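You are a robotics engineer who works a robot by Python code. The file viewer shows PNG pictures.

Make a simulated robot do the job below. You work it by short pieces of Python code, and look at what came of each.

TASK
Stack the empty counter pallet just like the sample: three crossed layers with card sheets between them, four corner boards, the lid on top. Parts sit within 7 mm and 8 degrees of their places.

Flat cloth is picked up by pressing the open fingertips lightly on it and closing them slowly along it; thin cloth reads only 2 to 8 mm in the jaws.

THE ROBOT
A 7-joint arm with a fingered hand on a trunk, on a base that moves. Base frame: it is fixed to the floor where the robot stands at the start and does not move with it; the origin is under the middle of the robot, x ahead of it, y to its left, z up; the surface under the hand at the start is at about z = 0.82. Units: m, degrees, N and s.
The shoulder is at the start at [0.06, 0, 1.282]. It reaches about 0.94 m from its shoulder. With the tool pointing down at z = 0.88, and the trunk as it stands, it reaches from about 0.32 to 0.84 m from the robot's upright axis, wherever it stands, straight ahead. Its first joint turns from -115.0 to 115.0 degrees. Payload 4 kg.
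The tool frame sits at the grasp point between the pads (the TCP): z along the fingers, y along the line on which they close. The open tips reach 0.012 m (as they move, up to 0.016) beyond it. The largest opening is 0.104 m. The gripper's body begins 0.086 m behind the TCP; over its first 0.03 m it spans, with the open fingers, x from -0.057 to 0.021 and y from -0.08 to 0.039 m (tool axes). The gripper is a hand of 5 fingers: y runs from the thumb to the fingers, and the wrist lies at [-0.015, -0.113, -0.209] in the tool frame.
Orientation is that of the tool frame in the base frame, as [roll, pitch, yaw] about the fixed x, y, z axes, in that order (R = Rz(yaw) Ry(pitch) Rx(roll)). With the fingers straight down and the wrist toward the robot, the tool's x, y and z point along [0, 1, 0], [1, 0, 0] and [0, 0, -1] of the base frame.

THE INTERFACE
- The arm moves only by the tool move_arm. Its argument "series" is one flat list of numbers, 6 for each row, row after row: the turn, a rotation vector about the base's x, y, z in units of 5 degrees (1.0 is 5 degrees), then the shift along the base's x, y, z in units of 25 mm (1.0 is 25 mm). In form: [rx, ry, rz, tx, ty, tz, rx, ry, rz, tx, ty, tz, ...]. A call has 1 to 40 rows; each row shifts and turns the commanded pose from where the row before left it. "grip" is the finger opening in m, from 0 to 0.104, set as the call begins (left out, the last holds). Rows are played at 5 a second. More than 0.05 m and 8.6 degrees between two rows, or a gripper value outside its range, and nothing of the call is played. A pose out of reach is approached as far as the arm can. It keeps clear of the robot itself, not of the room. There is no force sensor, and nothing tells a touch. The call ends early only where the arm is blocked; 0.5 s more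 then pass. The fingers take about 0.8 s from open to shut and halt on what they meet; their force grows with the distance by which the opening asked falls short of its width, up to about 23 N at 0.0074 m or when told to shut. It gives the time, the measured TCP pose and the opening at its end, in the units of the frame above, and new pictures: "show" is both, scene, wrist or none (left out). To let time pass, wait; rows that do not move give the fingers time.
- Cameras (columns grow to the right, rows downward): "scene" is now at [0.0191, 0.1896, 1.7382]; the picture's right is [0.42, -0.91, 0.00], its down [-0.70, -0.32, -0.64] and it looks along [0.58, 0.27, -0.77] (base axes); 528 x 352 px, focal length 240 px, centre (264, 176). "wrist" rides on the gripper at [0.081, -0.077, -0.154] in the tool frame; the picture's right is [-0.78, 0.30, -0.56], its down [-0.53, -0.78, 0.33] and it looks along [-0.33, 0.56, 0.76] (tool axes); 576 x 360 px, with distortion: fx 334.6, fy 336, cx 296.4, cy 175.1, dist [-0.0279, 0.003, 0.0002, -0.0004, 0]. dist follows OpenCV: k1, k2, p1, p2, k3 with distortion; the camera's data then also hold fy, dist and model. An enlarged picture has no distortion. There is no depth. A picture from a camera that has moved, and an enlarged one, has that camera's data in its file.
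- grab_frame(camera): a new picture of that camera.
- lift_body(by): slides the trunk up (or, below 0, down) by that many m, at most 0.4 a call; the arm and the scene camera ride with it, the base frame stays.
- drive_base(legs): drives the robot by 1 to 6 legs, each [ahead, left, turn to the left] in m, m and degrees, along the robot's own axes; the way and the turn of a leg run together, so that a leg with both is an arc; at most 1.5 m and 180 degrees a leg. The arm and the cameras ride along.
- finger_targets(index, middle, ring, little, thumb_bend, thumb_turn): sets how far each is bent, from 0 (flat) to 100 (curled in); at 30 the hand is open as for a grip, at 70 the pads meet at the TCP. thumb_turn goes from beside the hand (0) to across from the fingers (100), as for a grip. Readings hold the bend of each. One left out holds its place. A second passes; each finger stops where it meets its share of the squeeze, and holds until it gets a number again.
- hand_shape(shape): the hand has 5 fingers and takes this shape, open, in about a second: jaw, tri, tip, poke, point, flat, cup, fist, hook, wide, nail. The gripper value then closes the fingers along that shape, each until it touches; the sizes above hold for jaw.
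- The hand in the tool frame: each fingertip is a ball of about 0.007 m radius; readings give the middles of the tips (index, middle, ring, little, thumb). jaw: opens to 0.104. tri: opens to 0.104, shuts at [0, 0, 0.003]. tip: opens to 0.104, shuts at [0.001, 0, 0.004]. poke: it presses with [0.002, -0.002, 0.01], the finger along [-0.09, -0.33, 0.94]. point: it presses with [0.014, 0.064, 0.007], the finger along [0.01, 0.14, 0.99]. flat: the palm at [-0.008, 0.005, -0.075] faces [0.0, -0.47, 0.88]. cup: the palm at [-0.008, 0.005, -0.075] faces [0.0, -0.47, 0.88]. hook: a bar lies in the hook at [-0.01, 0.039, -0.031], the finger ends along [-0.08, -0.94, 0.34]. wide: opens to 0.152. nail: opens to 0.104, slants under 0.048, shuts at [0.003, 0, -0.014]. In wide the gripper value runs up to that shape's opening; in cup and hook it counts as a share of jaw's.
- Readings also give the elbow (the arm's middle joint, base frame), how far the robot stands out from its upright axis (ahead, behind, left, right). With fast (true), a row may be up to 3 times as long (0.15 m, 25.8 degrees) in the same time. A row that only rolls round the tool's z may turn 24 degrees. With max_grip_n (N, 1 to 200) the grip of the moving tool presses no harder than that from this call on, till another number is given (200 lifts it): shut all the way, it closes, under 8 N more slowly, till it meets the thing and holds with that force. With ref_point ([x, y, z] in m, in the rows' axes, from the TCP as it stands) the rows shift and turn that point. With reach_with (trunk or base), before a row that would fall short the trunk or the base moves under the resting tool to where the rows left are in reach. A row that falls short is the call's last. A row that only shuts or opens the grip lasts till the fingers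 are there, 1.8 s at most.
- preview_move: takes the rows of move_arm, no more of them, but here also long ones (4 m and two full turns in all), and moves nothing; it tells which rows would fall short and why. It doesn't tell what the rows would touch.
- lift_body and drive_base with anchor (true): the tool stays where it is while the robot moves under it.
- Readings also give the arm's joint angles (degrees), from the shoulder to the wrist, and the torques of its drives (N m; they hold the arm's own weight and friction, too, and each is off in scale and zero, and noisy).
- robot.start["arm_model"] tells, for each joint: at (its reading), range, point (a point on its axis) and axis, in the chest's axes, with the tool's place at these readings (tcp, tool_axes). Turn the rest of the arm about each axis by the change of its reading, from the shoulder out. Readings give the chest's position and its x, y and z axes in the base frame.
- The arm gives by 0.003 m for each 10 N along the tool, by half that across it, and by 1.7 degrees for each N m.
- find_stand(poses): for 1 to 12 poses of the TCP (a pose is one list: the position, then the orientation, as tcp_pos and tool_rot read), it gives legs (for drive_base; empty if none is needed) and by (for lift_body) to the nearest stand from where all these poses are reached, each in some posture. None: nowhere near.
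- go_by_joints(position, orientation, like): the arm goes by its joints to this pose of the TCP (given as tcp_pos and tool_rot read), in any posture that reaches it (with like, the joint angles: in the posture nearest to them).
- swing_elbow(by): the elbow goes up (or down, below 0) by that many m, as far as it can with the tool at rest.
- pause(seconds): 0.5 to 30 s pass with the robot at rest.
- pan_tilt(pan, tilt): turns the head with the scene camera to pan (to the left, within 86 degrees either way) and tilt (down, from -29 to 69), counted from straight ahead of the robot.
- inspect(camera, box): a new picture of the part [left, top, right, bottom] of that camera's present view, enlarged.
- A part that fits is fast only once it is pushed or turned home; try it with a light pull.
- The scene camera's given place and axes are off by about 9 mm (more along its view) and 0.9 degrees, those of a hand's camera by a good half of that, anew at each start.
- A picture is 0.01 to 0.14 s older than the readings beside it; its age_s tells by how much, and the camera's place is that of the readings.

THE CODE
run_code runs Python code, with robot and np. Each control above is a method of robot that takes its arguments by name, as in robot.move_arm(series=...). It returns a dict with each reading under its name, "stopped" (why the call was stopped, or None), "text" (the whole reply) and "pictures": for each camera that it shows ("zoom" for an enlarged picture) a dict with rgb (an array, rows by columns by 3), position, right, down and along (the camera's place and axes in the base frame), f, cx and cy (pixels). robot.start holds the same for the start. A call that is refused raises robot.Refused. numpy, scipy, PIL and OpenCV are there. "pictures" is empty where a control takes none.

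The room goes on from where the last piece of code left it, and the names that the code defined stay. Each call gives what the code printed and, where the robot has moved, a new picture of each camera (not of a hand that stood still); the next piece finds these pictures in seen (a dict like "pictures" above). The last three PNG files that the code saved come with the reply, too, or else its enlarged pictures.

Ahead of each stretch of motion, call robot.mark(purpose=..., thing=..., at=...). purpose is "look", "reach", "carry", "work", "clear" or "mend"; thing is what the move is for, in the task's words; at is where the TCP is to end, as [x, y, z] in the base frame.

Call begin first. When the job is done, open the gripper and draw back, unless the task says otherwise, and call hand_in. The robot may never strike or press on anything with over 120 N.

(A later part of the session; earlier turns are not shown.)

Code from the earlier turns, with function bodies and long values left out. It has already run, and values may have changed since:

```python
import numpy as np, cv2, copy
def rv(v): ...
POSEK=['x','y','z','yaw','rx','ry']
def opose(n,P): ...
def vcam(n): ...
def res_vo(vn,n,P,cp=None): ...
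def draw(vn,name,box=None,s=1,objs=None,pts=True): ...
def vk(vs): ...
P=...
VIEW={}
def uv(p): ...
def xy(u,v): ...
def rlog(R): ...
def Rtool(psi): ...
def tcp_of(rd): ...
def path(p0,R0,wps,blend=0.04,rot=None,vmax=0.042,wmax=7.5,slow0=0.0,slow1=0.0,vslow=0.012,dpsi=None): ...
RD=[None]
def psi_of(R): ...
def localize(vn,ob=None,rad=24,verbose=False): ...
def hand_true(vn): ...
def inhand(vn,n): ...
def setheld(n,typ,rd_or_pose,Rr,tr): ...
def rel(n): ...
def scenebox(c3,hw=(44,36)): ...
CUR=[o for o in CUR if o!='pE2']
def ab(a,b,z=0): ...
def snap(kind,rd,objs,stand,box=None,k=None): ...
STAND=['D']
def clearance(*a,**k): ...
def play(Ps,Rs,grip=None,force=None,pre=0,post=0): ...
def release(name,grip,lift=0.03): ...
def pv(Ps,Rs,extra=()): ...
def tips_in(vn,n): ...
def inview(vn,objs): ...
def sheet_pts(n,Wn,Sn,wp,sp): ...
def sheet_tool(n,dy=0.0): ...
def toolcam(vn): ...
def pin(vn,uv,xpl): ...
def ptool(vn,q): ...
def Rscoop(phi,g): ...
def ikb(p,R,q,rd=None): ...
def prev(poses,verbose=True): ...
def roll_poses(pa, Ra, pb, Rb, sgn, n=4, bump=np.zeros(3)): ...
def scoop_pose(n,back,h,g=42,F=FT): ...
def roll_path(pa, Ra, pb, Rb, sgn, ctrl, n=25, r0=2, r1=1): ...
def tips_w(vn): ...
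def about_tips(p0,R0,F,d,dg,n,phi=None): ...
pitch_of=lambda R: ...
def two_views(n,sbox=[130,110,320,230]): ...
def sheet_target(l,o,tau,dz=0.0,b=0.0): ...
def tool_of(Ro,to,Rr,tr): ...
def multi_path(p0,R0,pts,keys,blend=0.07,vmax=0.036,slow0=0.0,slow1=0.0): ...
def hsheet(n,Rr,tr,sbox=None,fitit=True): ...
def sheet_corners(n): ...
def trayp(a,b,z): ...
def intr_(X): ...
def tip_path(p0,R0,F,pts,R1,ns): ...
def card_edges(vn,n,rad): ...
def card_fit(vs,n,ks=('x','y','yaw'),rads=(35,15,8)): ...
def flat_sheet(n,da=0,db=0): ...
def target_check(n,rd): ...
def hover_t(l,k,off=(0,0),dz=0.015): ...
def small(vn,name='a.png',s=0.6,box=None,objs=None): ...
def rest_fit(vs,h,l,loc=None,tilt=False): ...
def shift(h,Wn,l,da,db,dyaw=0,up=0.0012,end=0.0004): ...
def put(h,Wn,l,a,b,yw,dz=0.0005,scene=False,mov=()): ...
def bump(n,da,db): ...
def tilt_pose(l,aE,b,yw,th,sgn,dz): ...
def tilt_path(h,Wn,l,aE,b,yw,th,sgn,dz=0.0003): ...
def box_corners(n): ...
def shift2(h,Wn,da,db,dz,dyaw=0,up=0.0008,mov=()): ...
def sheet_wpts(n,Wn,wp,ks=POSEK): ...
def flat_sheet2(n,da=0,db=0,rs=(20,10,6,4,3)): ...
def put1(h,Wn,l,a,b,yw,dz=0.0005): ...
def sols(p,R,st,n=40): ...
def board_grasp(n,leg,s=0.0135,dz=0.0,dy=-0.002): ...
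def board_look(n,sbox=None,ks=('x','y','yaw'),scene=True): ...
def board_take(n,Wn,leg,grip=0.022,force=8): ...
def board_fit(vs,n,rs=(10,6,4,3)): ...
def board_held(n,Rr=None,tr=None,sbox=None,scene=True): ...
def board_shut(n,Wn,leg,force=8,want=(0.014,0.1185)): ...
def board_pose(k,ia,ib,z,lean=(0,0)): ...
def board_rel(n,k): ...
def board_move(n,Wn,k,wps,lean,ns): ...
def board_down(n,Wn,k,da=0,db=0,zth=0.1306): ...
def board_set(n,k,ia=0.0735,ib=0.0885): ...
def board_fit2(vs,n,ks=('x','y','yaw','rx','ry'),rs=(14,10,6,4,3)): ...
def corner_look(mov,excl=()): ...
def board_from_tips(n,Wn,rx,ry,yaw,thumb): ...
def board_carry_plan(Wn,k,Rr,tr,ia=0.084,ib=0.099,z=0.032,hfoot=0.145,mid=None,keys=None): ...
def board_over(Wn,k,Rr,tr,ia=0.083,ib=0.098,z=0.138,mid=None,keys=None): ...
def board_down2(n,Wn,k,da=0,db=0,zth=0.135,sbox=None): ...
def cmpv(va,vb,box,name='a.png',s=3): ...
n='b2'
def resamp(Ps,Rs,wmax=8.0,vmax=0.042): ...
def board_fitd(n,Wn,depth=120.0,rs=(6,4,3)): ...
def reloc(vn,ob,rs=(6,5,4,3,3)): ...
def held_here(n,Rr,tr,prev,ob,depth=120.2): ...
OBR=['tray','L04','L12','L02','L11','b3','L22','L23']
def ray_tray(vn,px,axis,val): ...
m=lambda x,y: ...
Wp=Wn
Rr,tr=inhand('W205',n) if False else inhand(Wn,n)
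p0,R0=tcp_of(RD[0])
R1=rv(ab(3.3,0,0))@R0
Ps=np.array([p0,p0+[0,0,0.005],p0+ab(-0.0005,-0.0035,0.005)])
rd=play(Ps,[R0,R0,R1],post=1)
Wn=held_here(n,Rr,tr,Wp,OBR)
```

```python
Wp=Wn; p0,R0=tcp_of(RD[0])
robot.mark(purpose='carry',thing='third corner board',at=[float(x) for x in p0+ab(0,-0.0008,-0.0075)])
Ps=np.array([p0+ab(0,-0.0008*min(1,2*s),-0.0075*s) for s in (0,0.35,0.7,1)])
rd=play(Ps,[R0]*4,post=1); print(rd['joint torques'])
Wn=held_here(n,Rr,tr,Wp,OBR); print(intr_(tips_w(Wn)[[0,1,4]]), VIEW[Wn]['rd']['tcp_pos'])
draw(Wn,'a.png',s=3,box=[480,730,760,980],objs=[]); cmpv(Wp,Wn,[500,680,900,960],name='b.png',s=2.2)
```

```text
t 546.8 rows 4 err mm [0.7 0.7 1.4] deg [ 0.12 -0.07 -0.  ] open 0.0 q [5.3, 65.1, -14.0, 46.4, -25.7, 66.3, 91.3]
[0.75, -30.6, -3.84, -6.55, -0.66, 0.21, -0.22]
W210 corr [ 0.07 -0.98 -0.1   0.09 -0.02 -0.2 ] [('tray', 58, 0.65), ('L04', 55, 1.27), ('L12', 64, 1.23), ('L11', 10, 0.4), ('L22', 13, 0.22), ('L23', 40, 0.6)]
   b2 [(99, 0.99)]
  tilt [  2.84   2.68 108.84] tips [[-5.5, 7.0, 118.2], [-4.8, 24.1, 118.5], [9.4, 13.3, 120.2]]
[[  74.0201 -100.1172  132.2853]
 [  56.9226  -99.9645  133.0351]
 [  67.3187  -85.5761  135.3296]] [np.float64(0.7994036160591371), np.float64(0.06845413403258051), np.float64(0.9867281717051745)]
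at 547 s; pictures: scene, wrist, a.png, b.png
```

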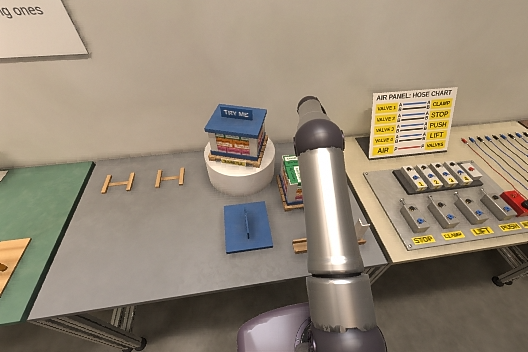

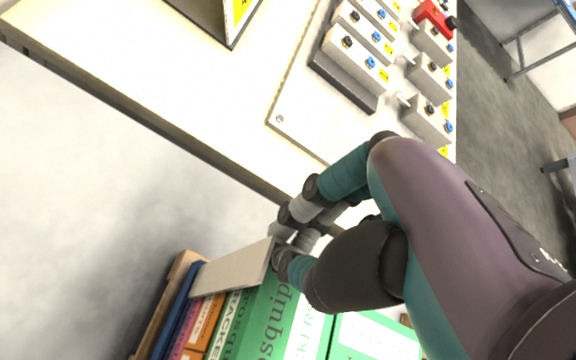

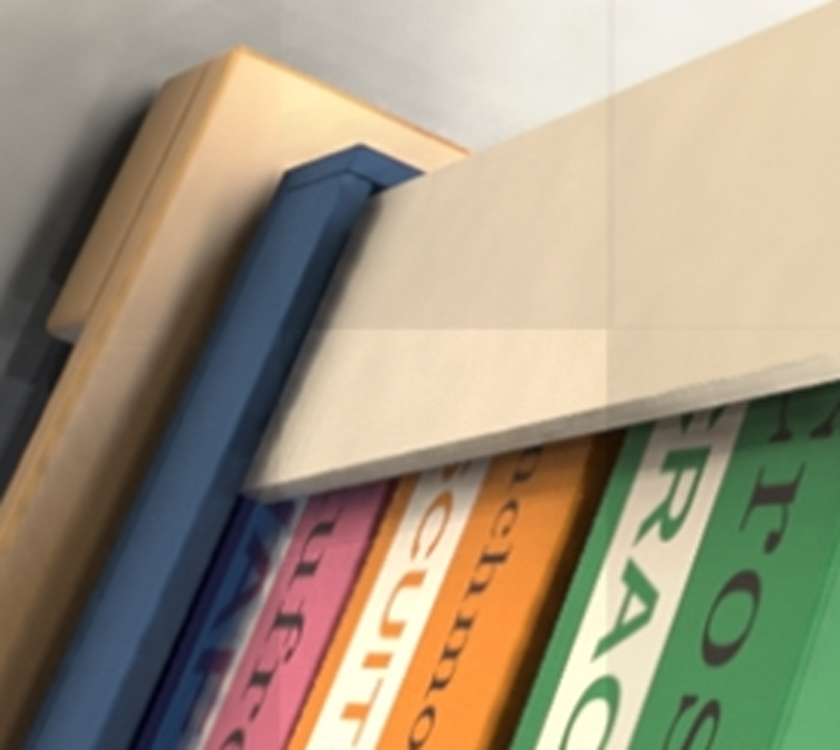

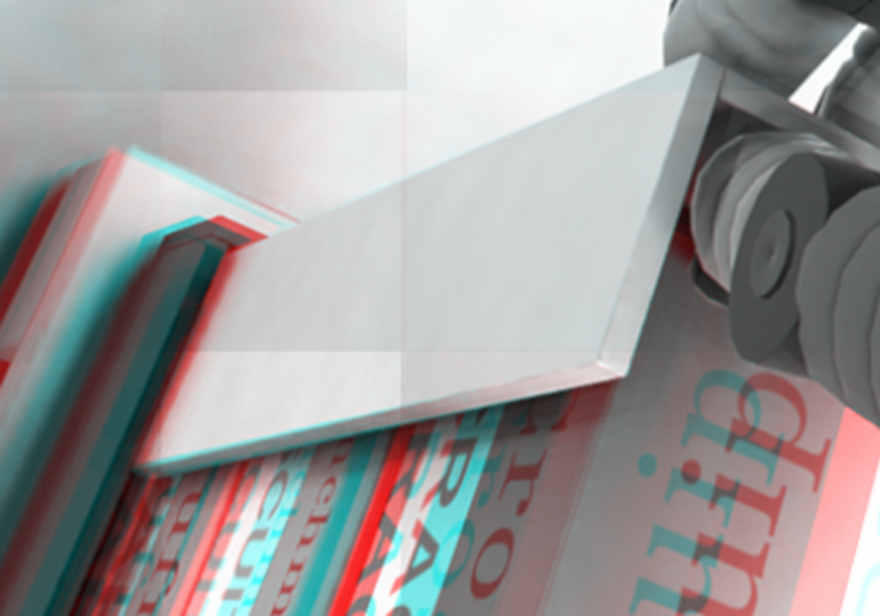

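```python
Wp=Wn
release('third corner board',0.013)
board_set('b2','BR',0.0735,0.0890)
rd=RD[0]; Wn=snap('wrist',rd,CUR,STAND[0]); VIEW[Wn]['objs']=inview(Wn,CUR)
for k0,k1 in zip(vk([Wp]),vk([Wn])): P[k1]=P[k0]
reloc(Wn,OBR); board_fit2([Wn],'b2',rs=(14,10,6,4,3)); board_rel('b2','BR'); print(intr_(tips_w(Wn)[[0,1,4]]))
draw(Wn,'a.png',s=1.6,box=[450,650,1050,1050],objs=['b2']); draw(Wn,'b.png',s=1.6,box=[450,650,1050,1050],objs=[])
```

```text
released 548.4 0.0166 [[0.01, 0.0139, 0.0041], [-0.0095, 0.014, 0.0038], [0.0002, -0.0172, 0.0025]]
W211 corr [ 0.37 -1.33  0.12  0.06 -0.08 -0.24] [('tray', 55, 1.14), ('L04', 49, 0.87), ('L12', 68, 1.33), ('L11', 10, 0.43), ('L22', 13, 0.33), ('L23', 37, 0.45)]
   b2 [(117, 0.43)]
   b2 BR {'foot': 'a 73.1/73.3 b 89.7/89.5 z 0.2', 'top': 'a 73.5/73.7 b 89.5/89.3 z 123.3'} yaw -0.47
[[  75.3118 -109.0684  132.6641]
 [  55.8285 -108.4332  133.253 ]
 [  66.7269  -77.6421  134.785 ]]
at 548 s; pictures: scene, wrist, a.png, b.png
```

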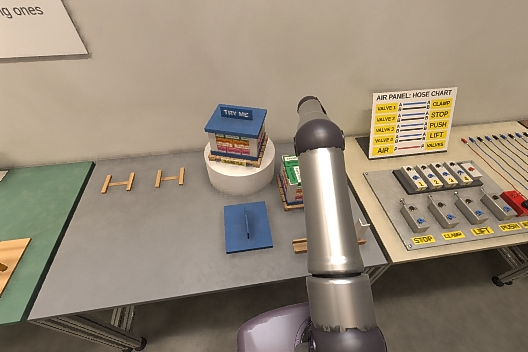

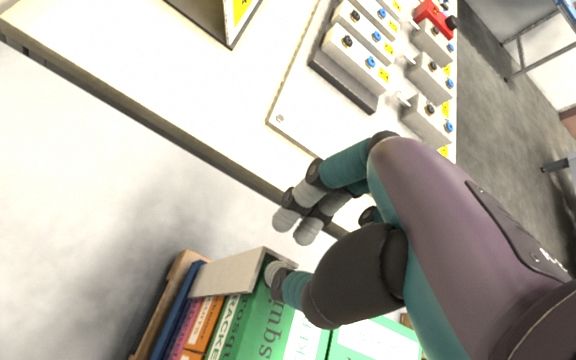

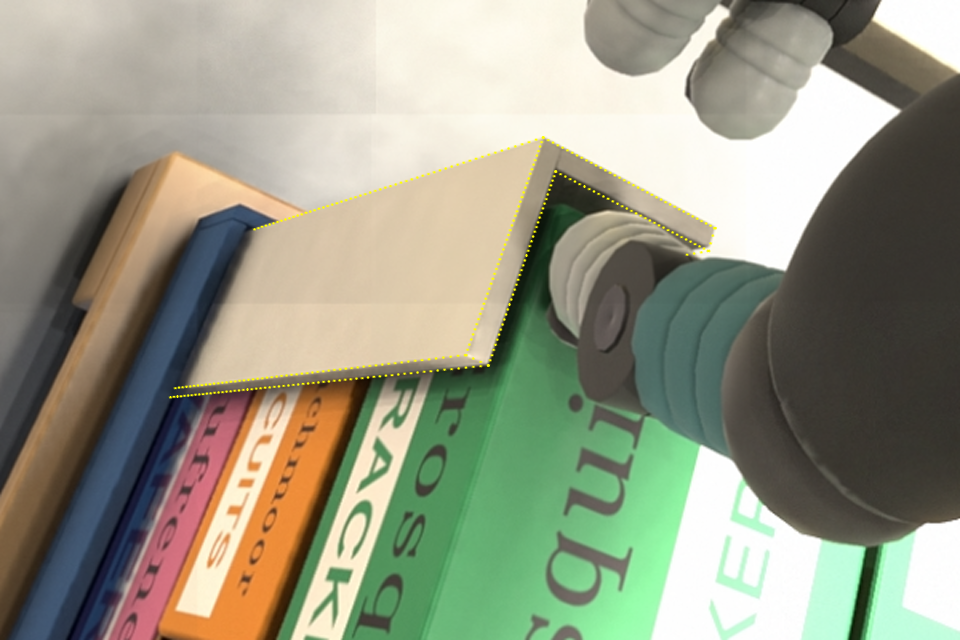

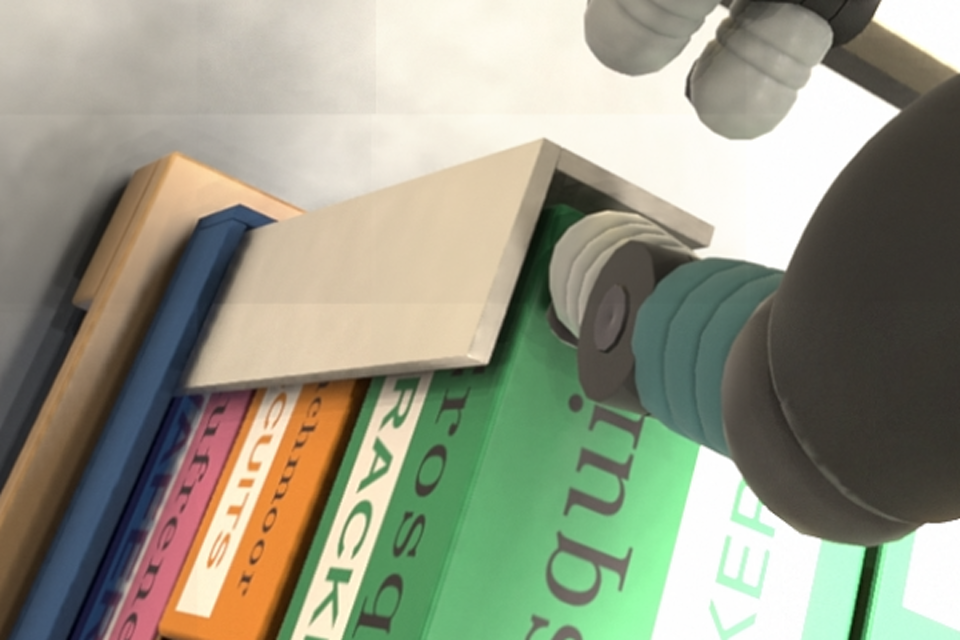

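```python
board_set('b2','BR',0.0735,0.0895)
print([(j['range']) for j in robot.start['arm_model']['joints']] if 'joints' in robot.start['arm_model'] else robot.start['arm_model'])
n='b3'; p0,R0=tcp_of(RD[0])
def seq(p0,R0,wps):
    Ps=[p0];Rs=[R0]
    for p,psi in wps:
        ps0=psi_of(Rs[-1]) if len(Ps)==1 else last
        m=int(np.ceil(abs(psi-ps0)/40))+1; pa=Ps[-1]
        for s in np.linspace(0,1,m+1)[1:]: Ps.append(pa+(p-pa)*s); Rs.append(Rtool(ps0+(psi-ps0)*s))
        last=psi
    return np.array(Ps),Rs
tx,Rx_=board_grasp(n,'x'); ty,Ry_=board_grasp(n,'y'); fr=trayp(-0.065,-0.09,0.138); fr2=trayp(-0.075,-0.08,0.138); up=np.array([0,0,0.05])
print('x leg'); Ps,Rs=seq(p0,R0,[(p0+up,-73),(tx+up,-163),(tx,-163),(tx+up,-163),(fr+up/3,-73),(fr,-73)]); pv(Ps,Rs)
print('y leg'); Ps,Rs=seq(p0,R0,[(p0+up,-73),(ty+up,107),(ty,107),(ty+up,107),(fr2+up/3,197),(fr2,197)]); pv(Ps,Rs)
print('y leg b'); Ps,Rs=seq(p0,R0,[(p0+up,-73),(ty+up,107),(ty,107),(ty+up*3,107),(fr2+up/3-ab(0.05,0,0),-163),(fr2,-163)]); pv(Ps,Rs)
```

```text
{'at': [-18.33, 18.71, -22.26, 128.38, -67.08, -7.91, 68.82], 'range': [[-112.0, 112.0], [-18.0, 155.0], [-147.0, 147.0], [2.0, 152.0], [-164.0, 164.0], [-115.0, 115.0], [-172.0, 172.0]], 'point': [[0.0588, -0.0009, -0.0998], [0.0586, -0.001, 0.0002], [0.0905, 0.0096, 0.0997], [0.1649, 0.0341, 0.3318], [0.2273, 0.0198, 0.2399], [0.36, -0.0106, 0.0447], [0.4022, -0.0106, -0.0112]], 'axis': [[0.0011, 0.0007, -1.0], [-0.3145, 0.9493, 0.0004], [0.3035, 0.1002, 0.9475], [0.0496, 0.9914, -0.1207], [0.5574, -0.1278, -0.8203], [-0.744, 0.3616, -0.5619], [0.6028, 0.0005, -0.7979]], 'slides': [False, False, False, False, False, False, False], 'tcp': [0.4737, 0.0045, -0.1644], 'tool_axes': [[-0.0001, 1.0, 0.0006], [1.0, 0.0001, 0.0013], [0.0013, 0.0006, -1.0]]}
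x leg
every row is in reach

y leg
would fall short: row 14, 15 (row 14: joint 6, 7 at its end (1 is at the shoulder); short by 0.016 m and 8.0 degrees; another posture of the arm reaches the last pose; with reach_with the robot looks for a place from which the rows are in reach)

y leg b
every row is in reach
at 548 s; pictures: scene, wrist
```

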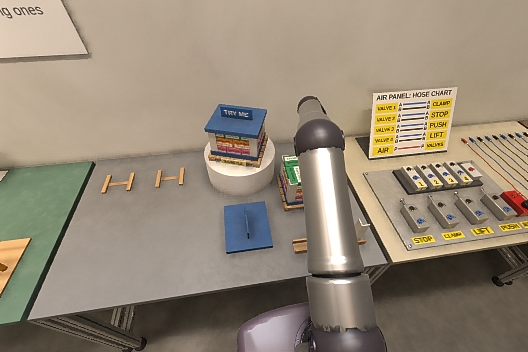

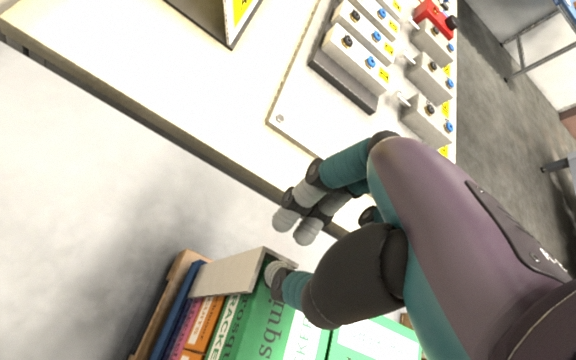

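```python
n='b3'; p0,R0=tcp_of(RD[0]); tg,Rt=board_grasp(n,'x',dy=-0.001); hv=tg+[0,0,0.022]
Ps,Rs=multi_path(p0,R0,[p0+[0,0,0.035],np.r_[hv[:2]*0.8+p0[:2]*0.2,p0[2]+0.025],hv],[(0.07,R0),(0.9,Rt),(1.0,Rt)],blend=0.03,vmax=0.032,slow0=0.01,slow1=0.02)
Ps,Rs=resamp(Ps,Rs); print(len(Ps)); pv(Ps,Rs); cl=clearance(Ps[2:],Rs[2:],RD[0]); print(cl); assert cl[0][1][0]>0.006
robot.mark(purpose='reach',thing='fourth corner board',at=[float(x) for x in tg])
rd=play(Ps,Rs); print(rd['elbow'])
vs=board_look(n); print(tips_in(vs[0],n)[[0,1,4]])
draw(vs[0],'a.png',s=0.6,objs=['b0','b3','tray']); draw(vs[1],'b.png',s=1,objs=['b3','b1'])
```

```text
18
every row is in reach

[('b3', (0.014, 15)), ('L23', (0.021, 0)), ('b2', (0.022, 0)), ('L22', (0.032, 6))]
t 553.2 rows 17 err mm [-0.1  0.2 -0.3] deg [-0.15  0.16  0.47] open 0.014 q [10.8, 47.0, -26.8, 91.1, -1.3, 76.7, 145.1]
[0.3702, 0.1273, 1.4122]
W212 coarse (array([5, 6]), np.float64(0.57)) corr [-0.71 -0.84  1.94  0.05 -0.12 -0.05]
S213 coarse (array([-1, -1]), np.float64(0.76)) corr [ 0.33 -0.29 -0.43 -0.03  0.    0.04]
b3 coarse None n 172 med 0.40 [0.49, -0.0394, 0.004, -73.2939, 0.0, 0.0]
  moved [ 0.03  0.09  0.   -0.33  0.    0.  ]
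[[ 24.6 -13.9 140.2]
 [  5.1 -14.3 140.5]
 [ 14.6  13.5 141.4]]
at 553 s; pictures: scene, wrist, a.png, b.png
```

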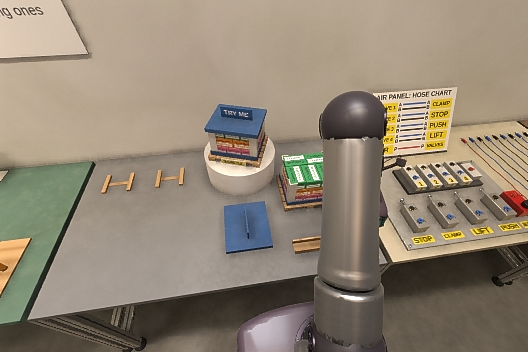

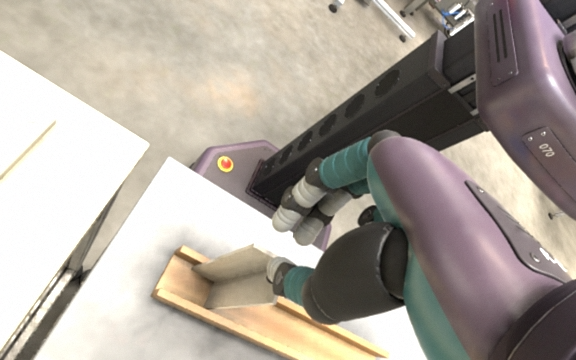

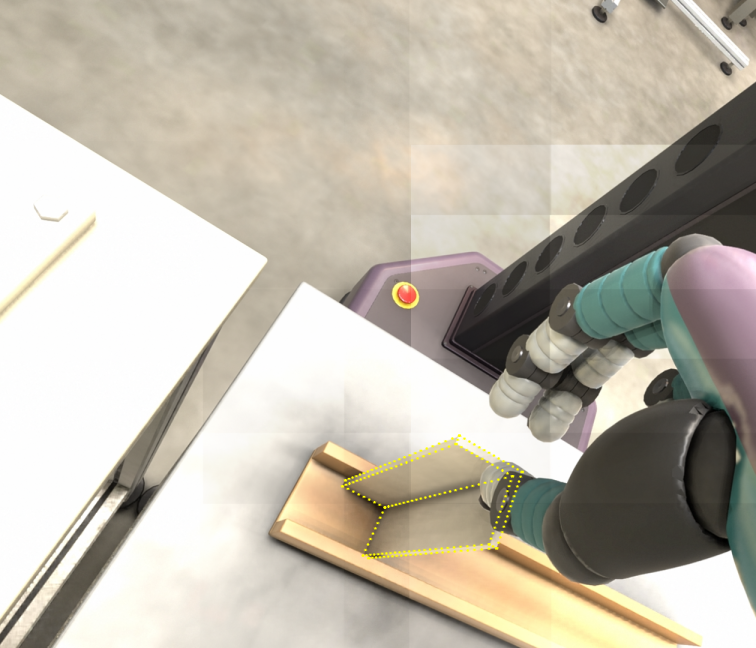

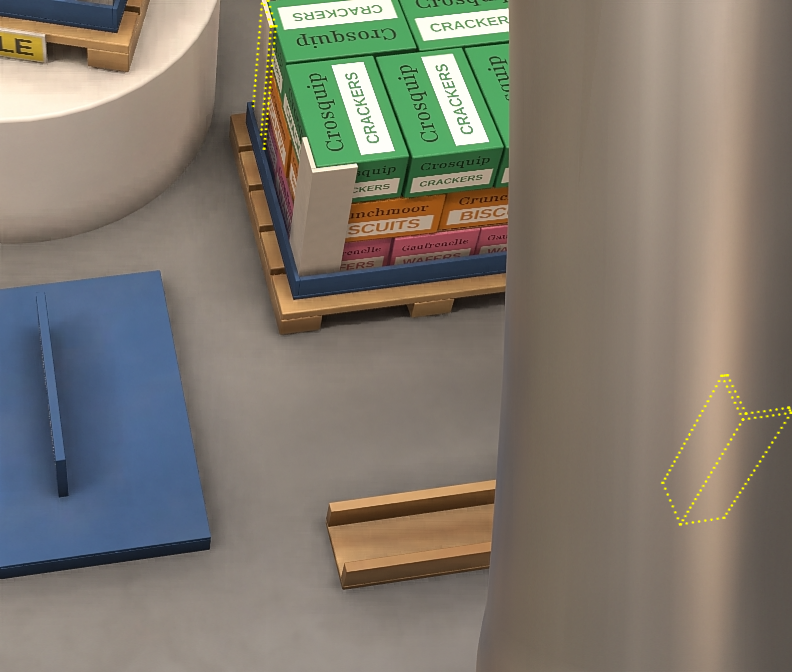

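```python
P['b3.x'],P['b3.y'],P['b3.yaw']=0.4899,-0.0395,-72.97
Wn=vs[0]
for k in vk([Wn]): P[k]=0.0
localize(Wn,['b3']); print(tips_in(Wn,n)[[0,1,4]].tolist(),np.median(np.abs(res_vo(Wn,n,P))))
p0,R0=hand_true(Wn); tg,Rt=board_grasp(n,'x',dz=0.0005,dy=-0.0005); print((tg-p0)*1000)
Ps,Rs=path(p0,R0,[tg+[0,0,0.013],(tg,Rt)],blend=0.002,rot=(0,1),slow1=0.02,vslow=0.007)
rd=play(Ps,Rs,grip=0.020,force=8,post=1)
Wn=snap('wrist',rd,CUR,STAND[0]); VIEW[Wn]['objs']=[n]; localize(Wn,[n]); print(' before closing',tips_in(Wn,n)[[0,1,4]].tolist(),np.median(np.abs(res_vo(Wn,n,P))))
draw(Wn,'a.png',s=1.3,box=[500,600,1100,1000],objs=[n])
```

```text
W212 coarse (array([5, 6]), np.float64(0.55)) corr [-0.69 -0.86  1.94  0.05 -0.11 -0.06]
[[24.4, -14.0, 140.2], [4.9, -14.2, 140.5], [14.6, 13.4, 141.4]] 0.3750364720121695
[  0.9568   1.169  -20.724 ]
t 554.5 rows 5 err mm [-0.7  1.1 -0.4] deg [-0.01 -0.32 -0.13] open 0.0197 q [11.2, 49.4, -26.3, 91.1, -0.1, 74.1, 145.7]
W214 coarse (array([7, 3]), np.float64(0.64)) corr [-0.64 -0.71  0.96 -0.03 -0.15 -0.06]
 before closing [[23.6, -16.3, 118.4], [5.5, -16.0, 119.2], [14.0, 19.3, 118.9]] 0.6550751273730384
at 555 s; pictures: scene, wrist, a.png
```

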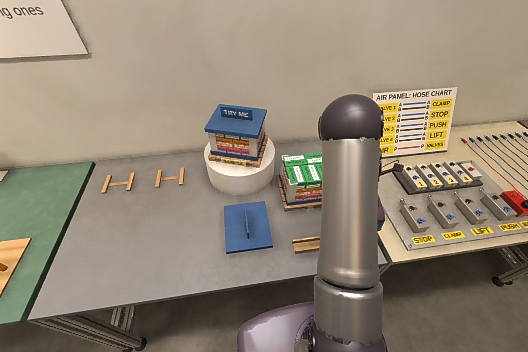

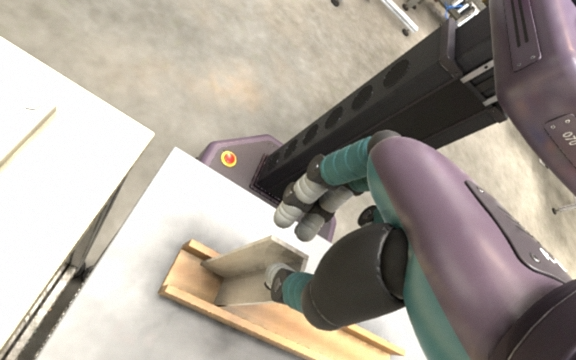

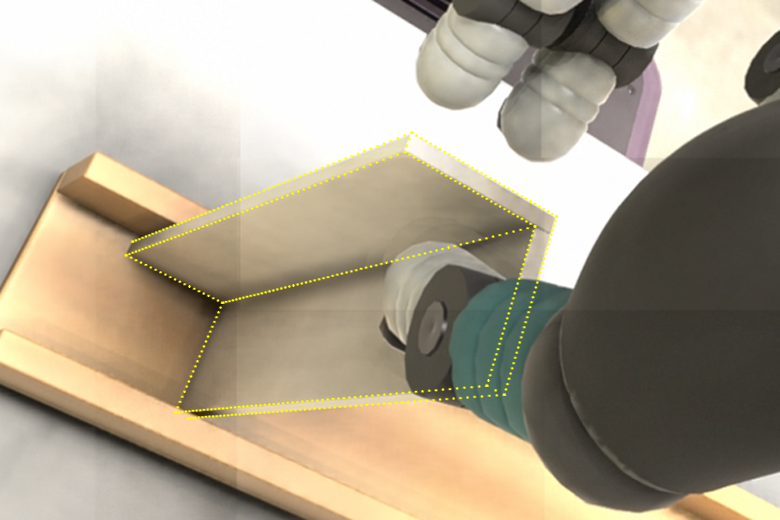

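```python
Wp=Wn; p0,R0=tcp_of(RD[0])
r=robot.move_arm(series=[0,0,0,0,0,0.0014/0.025]+[0.]*18,grip=0.0,max_grip_n=8); RD[0]=r; print(r['gripper_width'],r['tcp_pos'],p0)
if n in CUR: CUR.remove(n)
Wn=snap('wrist',r,CUR+[n],STAND[0]); VIEW[Wn]['objs']=[n]
for k0,k1 in zip(vk([Wp]),vk([Wn])): P[k1]=P[k0]
board_from_tips(n,Wn,P[n+'.rx'],P[n+'.ry'],-73,(14.0,8.6,120.0))
board_fit([Wn],n,(20,14,10,6,4,3)); print(np.round([P[n+'.'+k] for k in POSEK],4),tips_in(Wn,n)[[0,1,4]].tolist())
draw(Wn,'a.png',s=1.3,box=[500,600,1100,1000],objs=[n])
```

```text
0.0 [0.4941, -0.0524, 0.949] [ 0.4942 -0.051   0.9465]
   b3 [(168, 0.37)] sd [0.23, 0.25, 0.64, 0.47, 0.12, 0.14]
[  0.4922  -0.0405   0.0076 -76.5728   0.1028  -0.4145] [[21.8, -6.6, 117.7], [5.0, -5.5, 117.5], [12.3, 8.6, 118.6]]
at 556 s; pictures: scene, wrist, a.png
```

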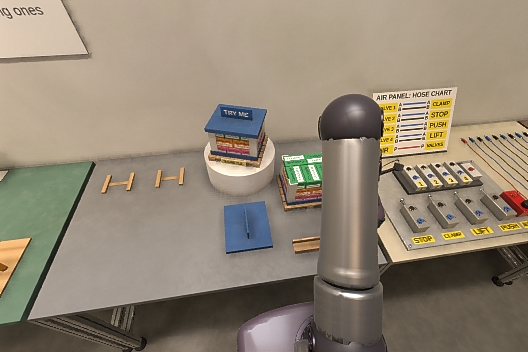

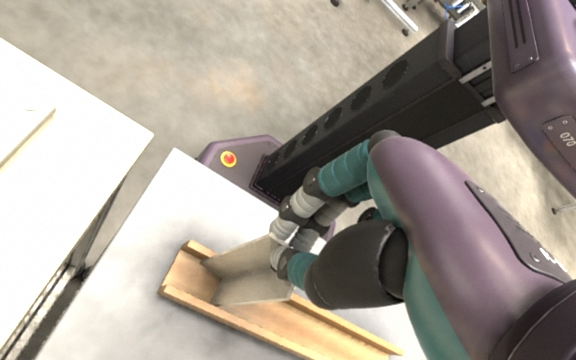

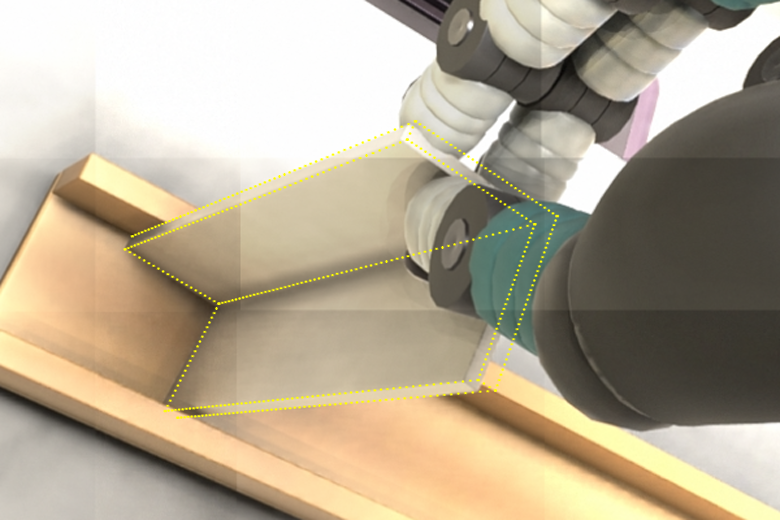

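```python
P[n+'.z']=0.0052
board_fit2([Wn],n,rs=(8,6,4,3)); board_fit([Wn],n,(4,3)); print(np.round([P[n+'.'+k] for k in POSEK],4),tips_in(Wn,n)[[0,1,4]].tolist())
draw(Wn,'a.png',s=1.3,box=[500,600,1100,1000],objs=[n])
Rr,tr=inhand(Wn,n); p0,R0=hand_true(Wn)
pe,Re=tool_of(*board_pose('FR',0.086,0.099,0.032,(1.5,0.5)),Rr,tr); print(uv(pe),pe,psi_of(Re))
Ps,Rs=multi_path(p0,R0,[p0+[0,0,0.045],np.r_[p0[:2]*0.75+pe[:2]*0.25,pe[2]+0.004]+ab(0,-0.005,0),pe+ab(-0.025,-0.012,0.002),pe],[(0.12,R0),(0.85,Re),(1,Re)],blend=0.025,vmax=0.03,slow0=0.02,slow1=0.03)
Ps,Rs=resamp(Ps,Rs); print(len(Ps))
for p,R in zip(Ps,Rs): print(np.round(intr_(R@tr+p)[0],1),round(psi_of(R),1))
pv(Ps,Rs); print(clearance(Ps,Rs,RD[0],held=('board',Rr,tr)))
```

```text
b3 [(177, 0.58)]
   b3 [(180, 0.59)] sd [0.23, 0.22, 0.58, 0.43, 0.11, 0.12]
[  0.4923  -0.0402   0.0053 -77.9108   0.169   -0.231 ] [[22.0, -6.5, 120.0], [5.2, -5.9, 119.8], [12.1, 8.5, 121.0]]
[ 0.6397 -0.1773] [0.6635 0.0175 1.0062] -68.16703728210832
20
[-259.9 -107.6  -25.5] -163.1
[-259.9 -107.6  -20.1] -163.1
[-259.9 -107.6  -10.6] -163.1
[-259.6 -107.6    2. ] -161.9
[-254.5 -107.9   13.3] -155.1
[-248.2 -108.3   23.7] -147.4
[-237.1 -108.9   28. ] -139.7
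[-225.8 -109.6   32.2] -132.1
[-213.9 -110.    33.5] -124.4
[-201.8 -110.5   34.9] -116.7
[-189.4 -111.    35.1] -109.0
[-176.9 -111.6   35.2] -101.4
[-164.2 -112.3   35. ] -93.7
[-151.4 -112.9   34.7] -86.0
[-138.3 -113.5   34.4] -78.3
[-125.1 -113.6   34.1] -71.4
[-112.8 -112.    33.7] -68.2
[-102.8 -108.7   33.1] -68.2
[ -94.1 -104.5   32.4] -68.2
[ -89.2 -102.2   32. ] -68.2
every row is in reach

[('L02', (0.012, 19)), ('L14', (0.012, 19)), ('L22', (0.012, 19)), ('tray', (0.015, 19))]
at 556 s; pictures: scene, wrist, a.png
```

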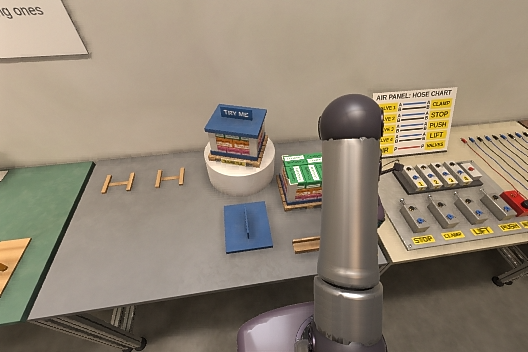

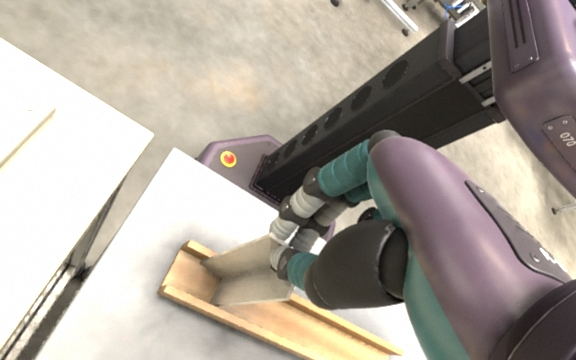

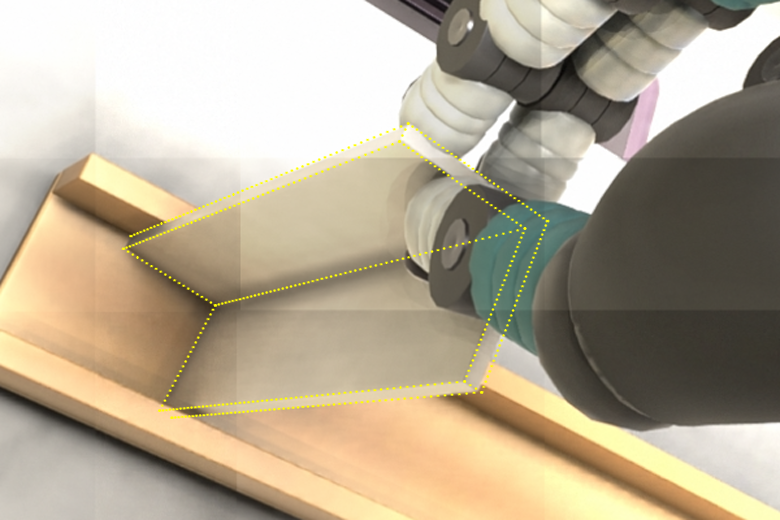

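```python
robot.mark(purpose='carry',thing='fourth corner board',at=[float(x) for x in tool_of(*board_pose('FR',0.074,0.088,0.015),Rr,tr)[0]])
rd=play(Ps,Rs,post=1); print(rd['elbow'])
SBOX=scenebox(np.r_[xy(0.66,-0.12),0.92],(56,56))
vs=board_held(n,Rr,tr,scene=False); board_rel(n,'FR')
draw(vs[0],'a.png',s=0.7,objs=[n,'L22','L23','L21','tray','b2'])
```

```text
t 560.4 rows 20 err mm [-0.3  1.5 -0.4] deg [-0.46 -0.11 -0.23] open 0.0 q [3.8, 39.8, -16.2, 92.3, -37.8, 40.7, 98.3]
[0.3369, 0.1532, 1.441]
W216 coarse (array([-5, 13]), np.float64(0.77)) corr [-0.03 -0.75  1.17  0.18  0.13  0.35]
   b3 [(91, 0.65)] sd [0.81, 1.28, 1.07, 0.56, 0.75, 0.46]
  tilt [ 2.18 -1.27 16.  ] z 0.0611 tips [[22.9, -5.2, 121.4], [5.9, -6.1, 121.4], [13.1, 9.1, 121.8]]
   b3 FR {'foot': 'a 84.5/84.1 b 96.5/96.9 z 30.5', 'top': 'a 88.5/88.1 b 100.2/100.6 z 153.4'} yaw -0.96
at 560 s; pictures: scene, wrist, a.png
```

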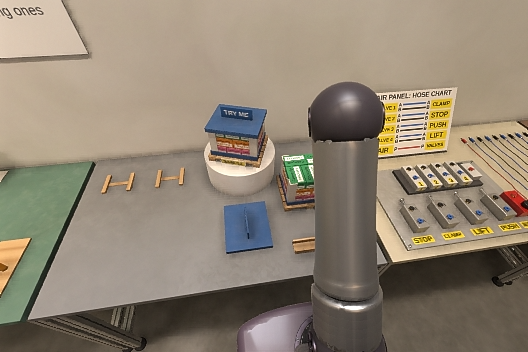

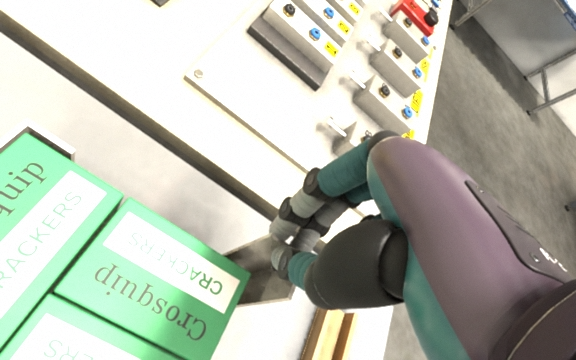

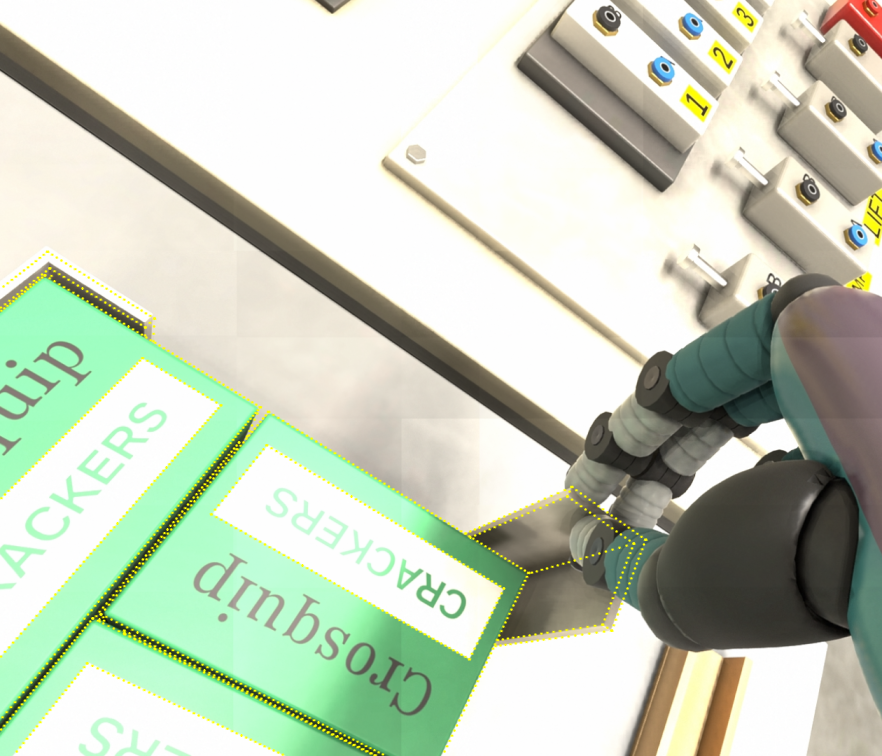

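```python
cmpv('W215','W216',[560,660,960,960],name='a.png',s=2.3)
Rr0,tr0=Rr,tr
setheld(n,'board',hand_true('W216'),Rr0,tr0); board_rel(n,'FR')
draw('W216','b.png',s=3,box=[640,670,940,940],objs=[n])
board_fit2(['W216'],n,rs=(6,4,3)); board_rel(n,'FR'); print(tips_in('W216',n)[[0,1,4]].tolist())
draw('W216','c.png',s=3,box=[640,670,940,940],objs=[n])
```

```text
b3 FR {'foot': 'a 84.2/84.0 b 100.0/100.2 z 31.6', 'top': 'a 87.5/87.3 b 99.6/99.8 z 154.6'} yaw -0.45
   b3 [(63, 1.32)]
   b3 FR {'foot': 'a 83.9/83.7 b 100.5/100.7 z 31.6', 'top': 'a 88.3/88.1 b 99.7/99.9 z 154.5'} yaw -0.30
[[22.5, -5.9, 119.9], [5.5, -6.6, 120.0], [12.9, 8.6, 120.9]]
at 560 s; pictures: a.png, b.png, c.png
```

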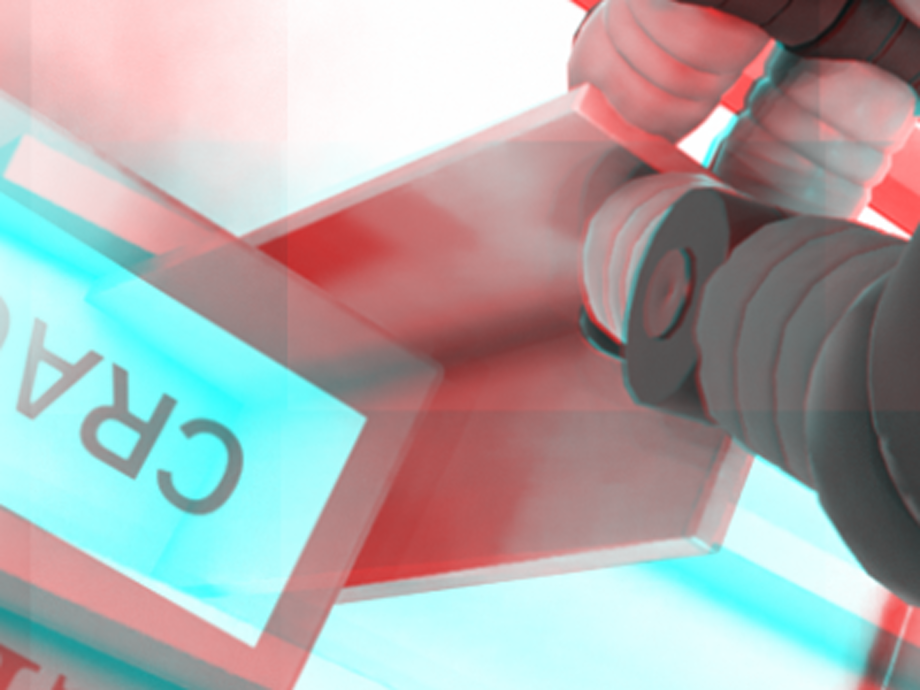

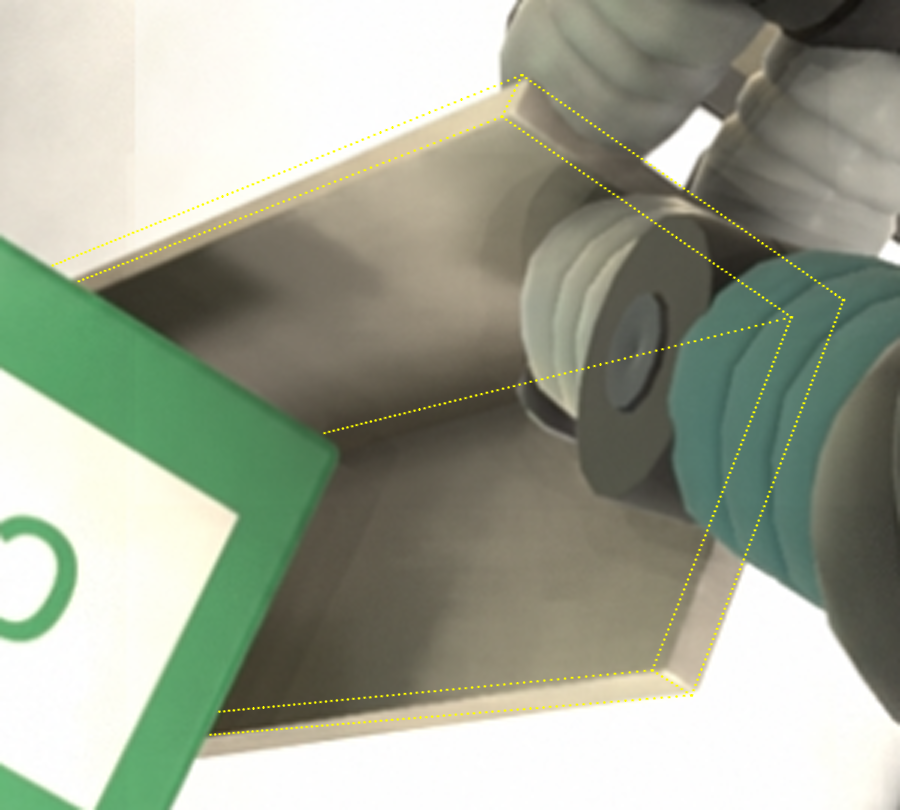

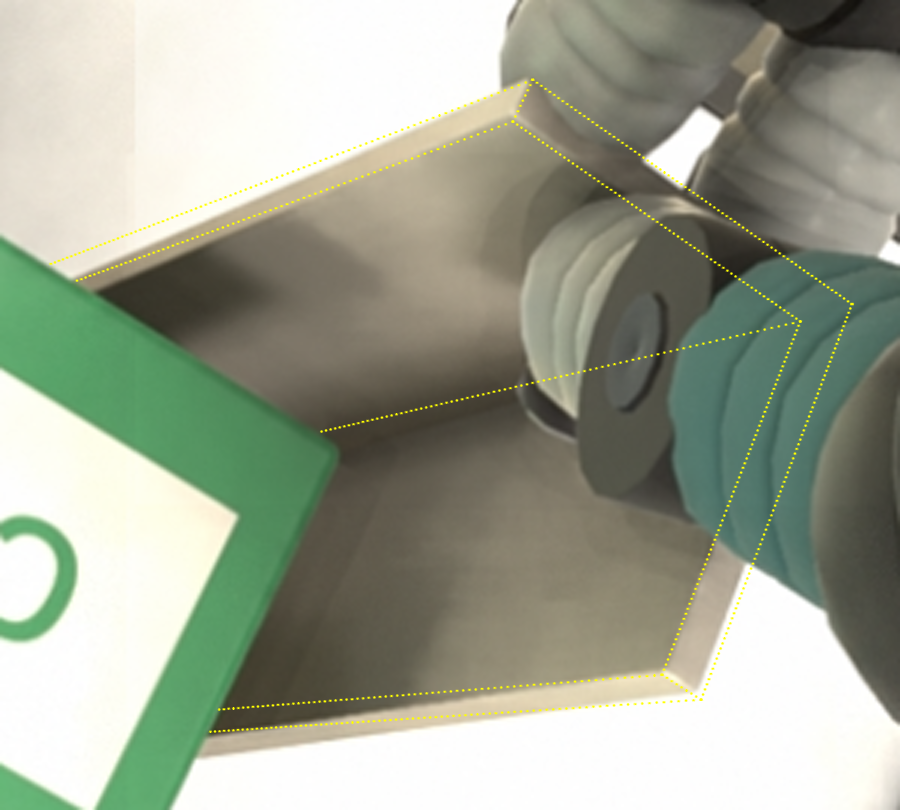

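```python
from scipy.optimize import least_squares
def manual_fit(n,vn,pts,lines,depth=120.8):
    c=vcam(vn); keys=[n+'.'+k for k in POSEK]; th=tips_w(vn)[4]
    def f(x):
        P.update(dict(zip(keys,x))); Ro,to=opose(n,P); r=[]
        for q,px in pts: r+=list(c.proj(Ro@np.array(q)+to)[0]-px)
        for (qa,qb),px in lines:
            A=c.proj(Ro@np.array(qa)+to)[0]; B=c.proj(Ro@np.array(qb)+to)[0]; d=(B-A)/np.linalg.norm(B-A); e=np.array(px)-A; r.append(d[0]*e[1]-d[1]*e[0])
        r.append((((th-to)@Ro)[2]*1000-depth)/0.7); return np.array(r)
    s=least_squares(f,[P[k] for k in keys],x_scale=[1e-3]*3+[1]*3); r=f(s.x); print('  res',np.round(r,1)); print('  tips',tips_in(vn,n)[[0,1,4]].tolist())
t_,l_,h_=P['bt'],P['bl'],P['bh']; V=lambda x,y:((x,y,0),(x,y,h_))
m=lambda x,y:np.array([640+x/3,670+y/3])
manual_fit(n,'W216',[((l_,0,h_),m(527,80)),((l_,t_,h_),m(512,116)),((t_,l_,h_),m(655,672)),((0,l_,h_),m(697,690))],
   [(V(l_,t_),m(108,299)),(V(l_,0),m(80,279)),(V(t_,l_),m(212,735)),(V(0,l_),m(203,757))])
board_rel(n,'FR'); draw('W216','b.png',s=3,box=[640,670,940,940],objs=[n])
Ps,Rs,Rr,tr=board_move(n,'W216','FR',[(0.078,0.092,0.027),(0.0712,0.0858,0.0235)],(3.4,2.4),[2,3]); pv(Ps,Rs); print(clearance(Ps,Rs,RD[0]),np.degrees(rlog(Rs[-1]@Rs[0].T)),(Ps[-1]-Ps[0])*1000)
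```

```text
res [ 0.6 -1.2 -1.1  0.4  0.7 -0.9 -0.1  1.8  1.3 -1.1  0.6 -0.5  0.9]
  tips [[22.7, -5.4, 121.0], [5.8, -6.5, 120.5], [12.8, 8.8, 121.4]]
   b3 FR {'foot': 'a 87.4/86.8 b 98.4/99.0 z 31.2', 'top': 'a 88.3/87.6 b 99.8/100.5 z 154.2'} yaw -1.50
every row is in reach

[('L22', (0.014, 5)), ('L21', (0.052, 5)), ('s1', (0.054, 5)), ('L14', (0.055, 5))] [ 2.5034 -2.4282  1.4863] [ 6.6583 11.5286 -7.156 ]
at 560 s; pictures: scene, wrist, b.png
```

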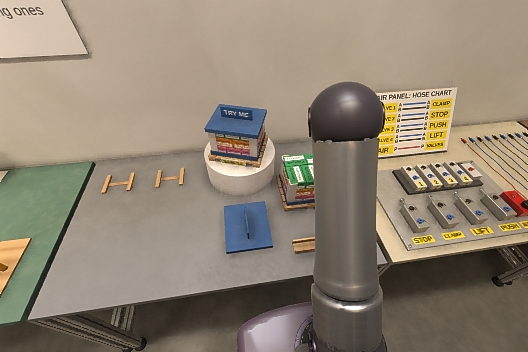

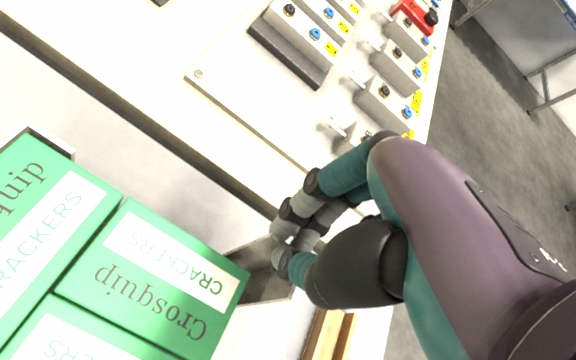

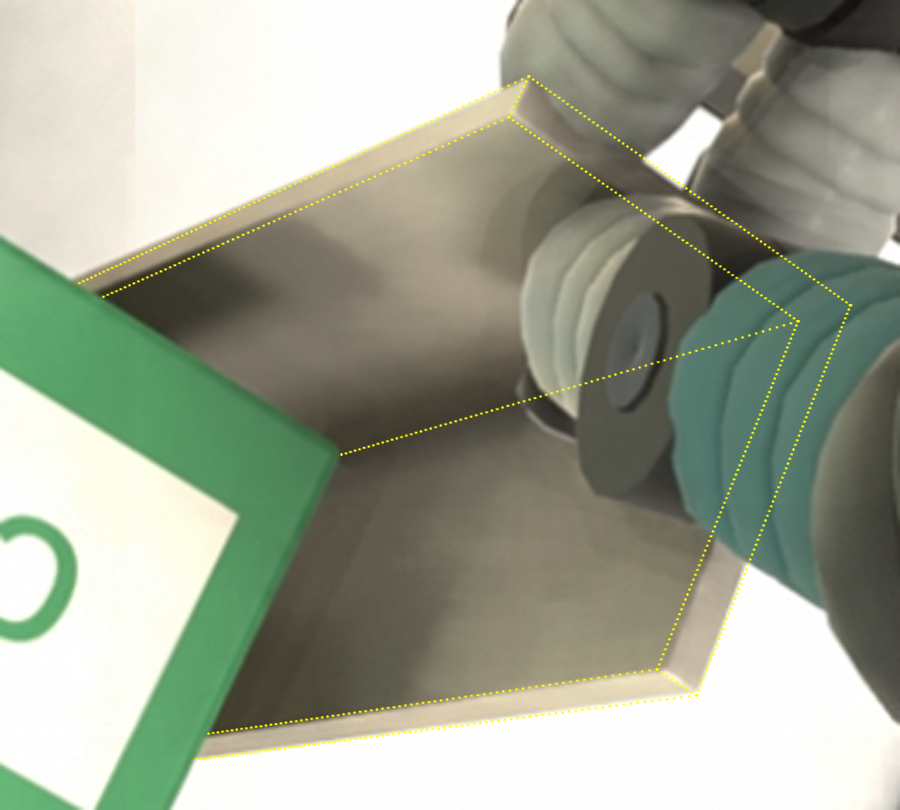

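```python
Wp='W216'
Ps,Rs,Rr,tr=board_move(n,Wp,'FR',[(0.079,0.092,0.027),(0.0718,0.0862,0.0235)],(3.2,2.2),[2,3])
rd=play(Ps,Rs,post=1); print(rd['joint torques'])
setheld(n,'board',rd,Rr,tr)
Wn=snap('wrist',rd,CUR+[n],STAND[0]); VIEW[Wn]['objs']=inview(Wn,CUR+[n]); OFR=['L22','L23','L21','L24']
localize(Wn,OFR); setheld(n,'board',hand_true(Wn),Rr,tr); board_rel(n,'FR'); print(intr_(tips_w(Wn)[[0,1,4]]))
draw(Wn,'a.png',s=3,box=[640,670,940,940],objs=[n,'L22']); cmpv(Wp,Wn,[640,670,940,940],name='b.png',s=3)
```

```text
t 561.8 rows 6 err mm [-3.5 -0.   0. ] deg [0.23 0.37 0.33] open 0.0 q [3.7, 39.8, -15.9, 93.3, -37.6, 36.8, 99.4]
[0.31, -22.19, -3.49, -5.77, -0.46, 0.28, -0.15]
W217 coarse (array([ 0, 14]), np.float64(0.9)) corr [-0.17 -1.87  0.2   0.06  0.1   0.19]
   b3 FR {'foot': 'a 72.7/72.7 b 86.5/86.5 z 24.5', 'top': 'a 79.2/79.2 b 91.3/91.3 z 147.3'} yaw 0.03
[[ -59.5348  -99.8737  145.9581]
 [ -76.459  -100.9053  144.5421]
 [ -69.5027  -85.6376  146.4197]]
at 562 s; pictures: scene, wrist, a.png, b.png
```

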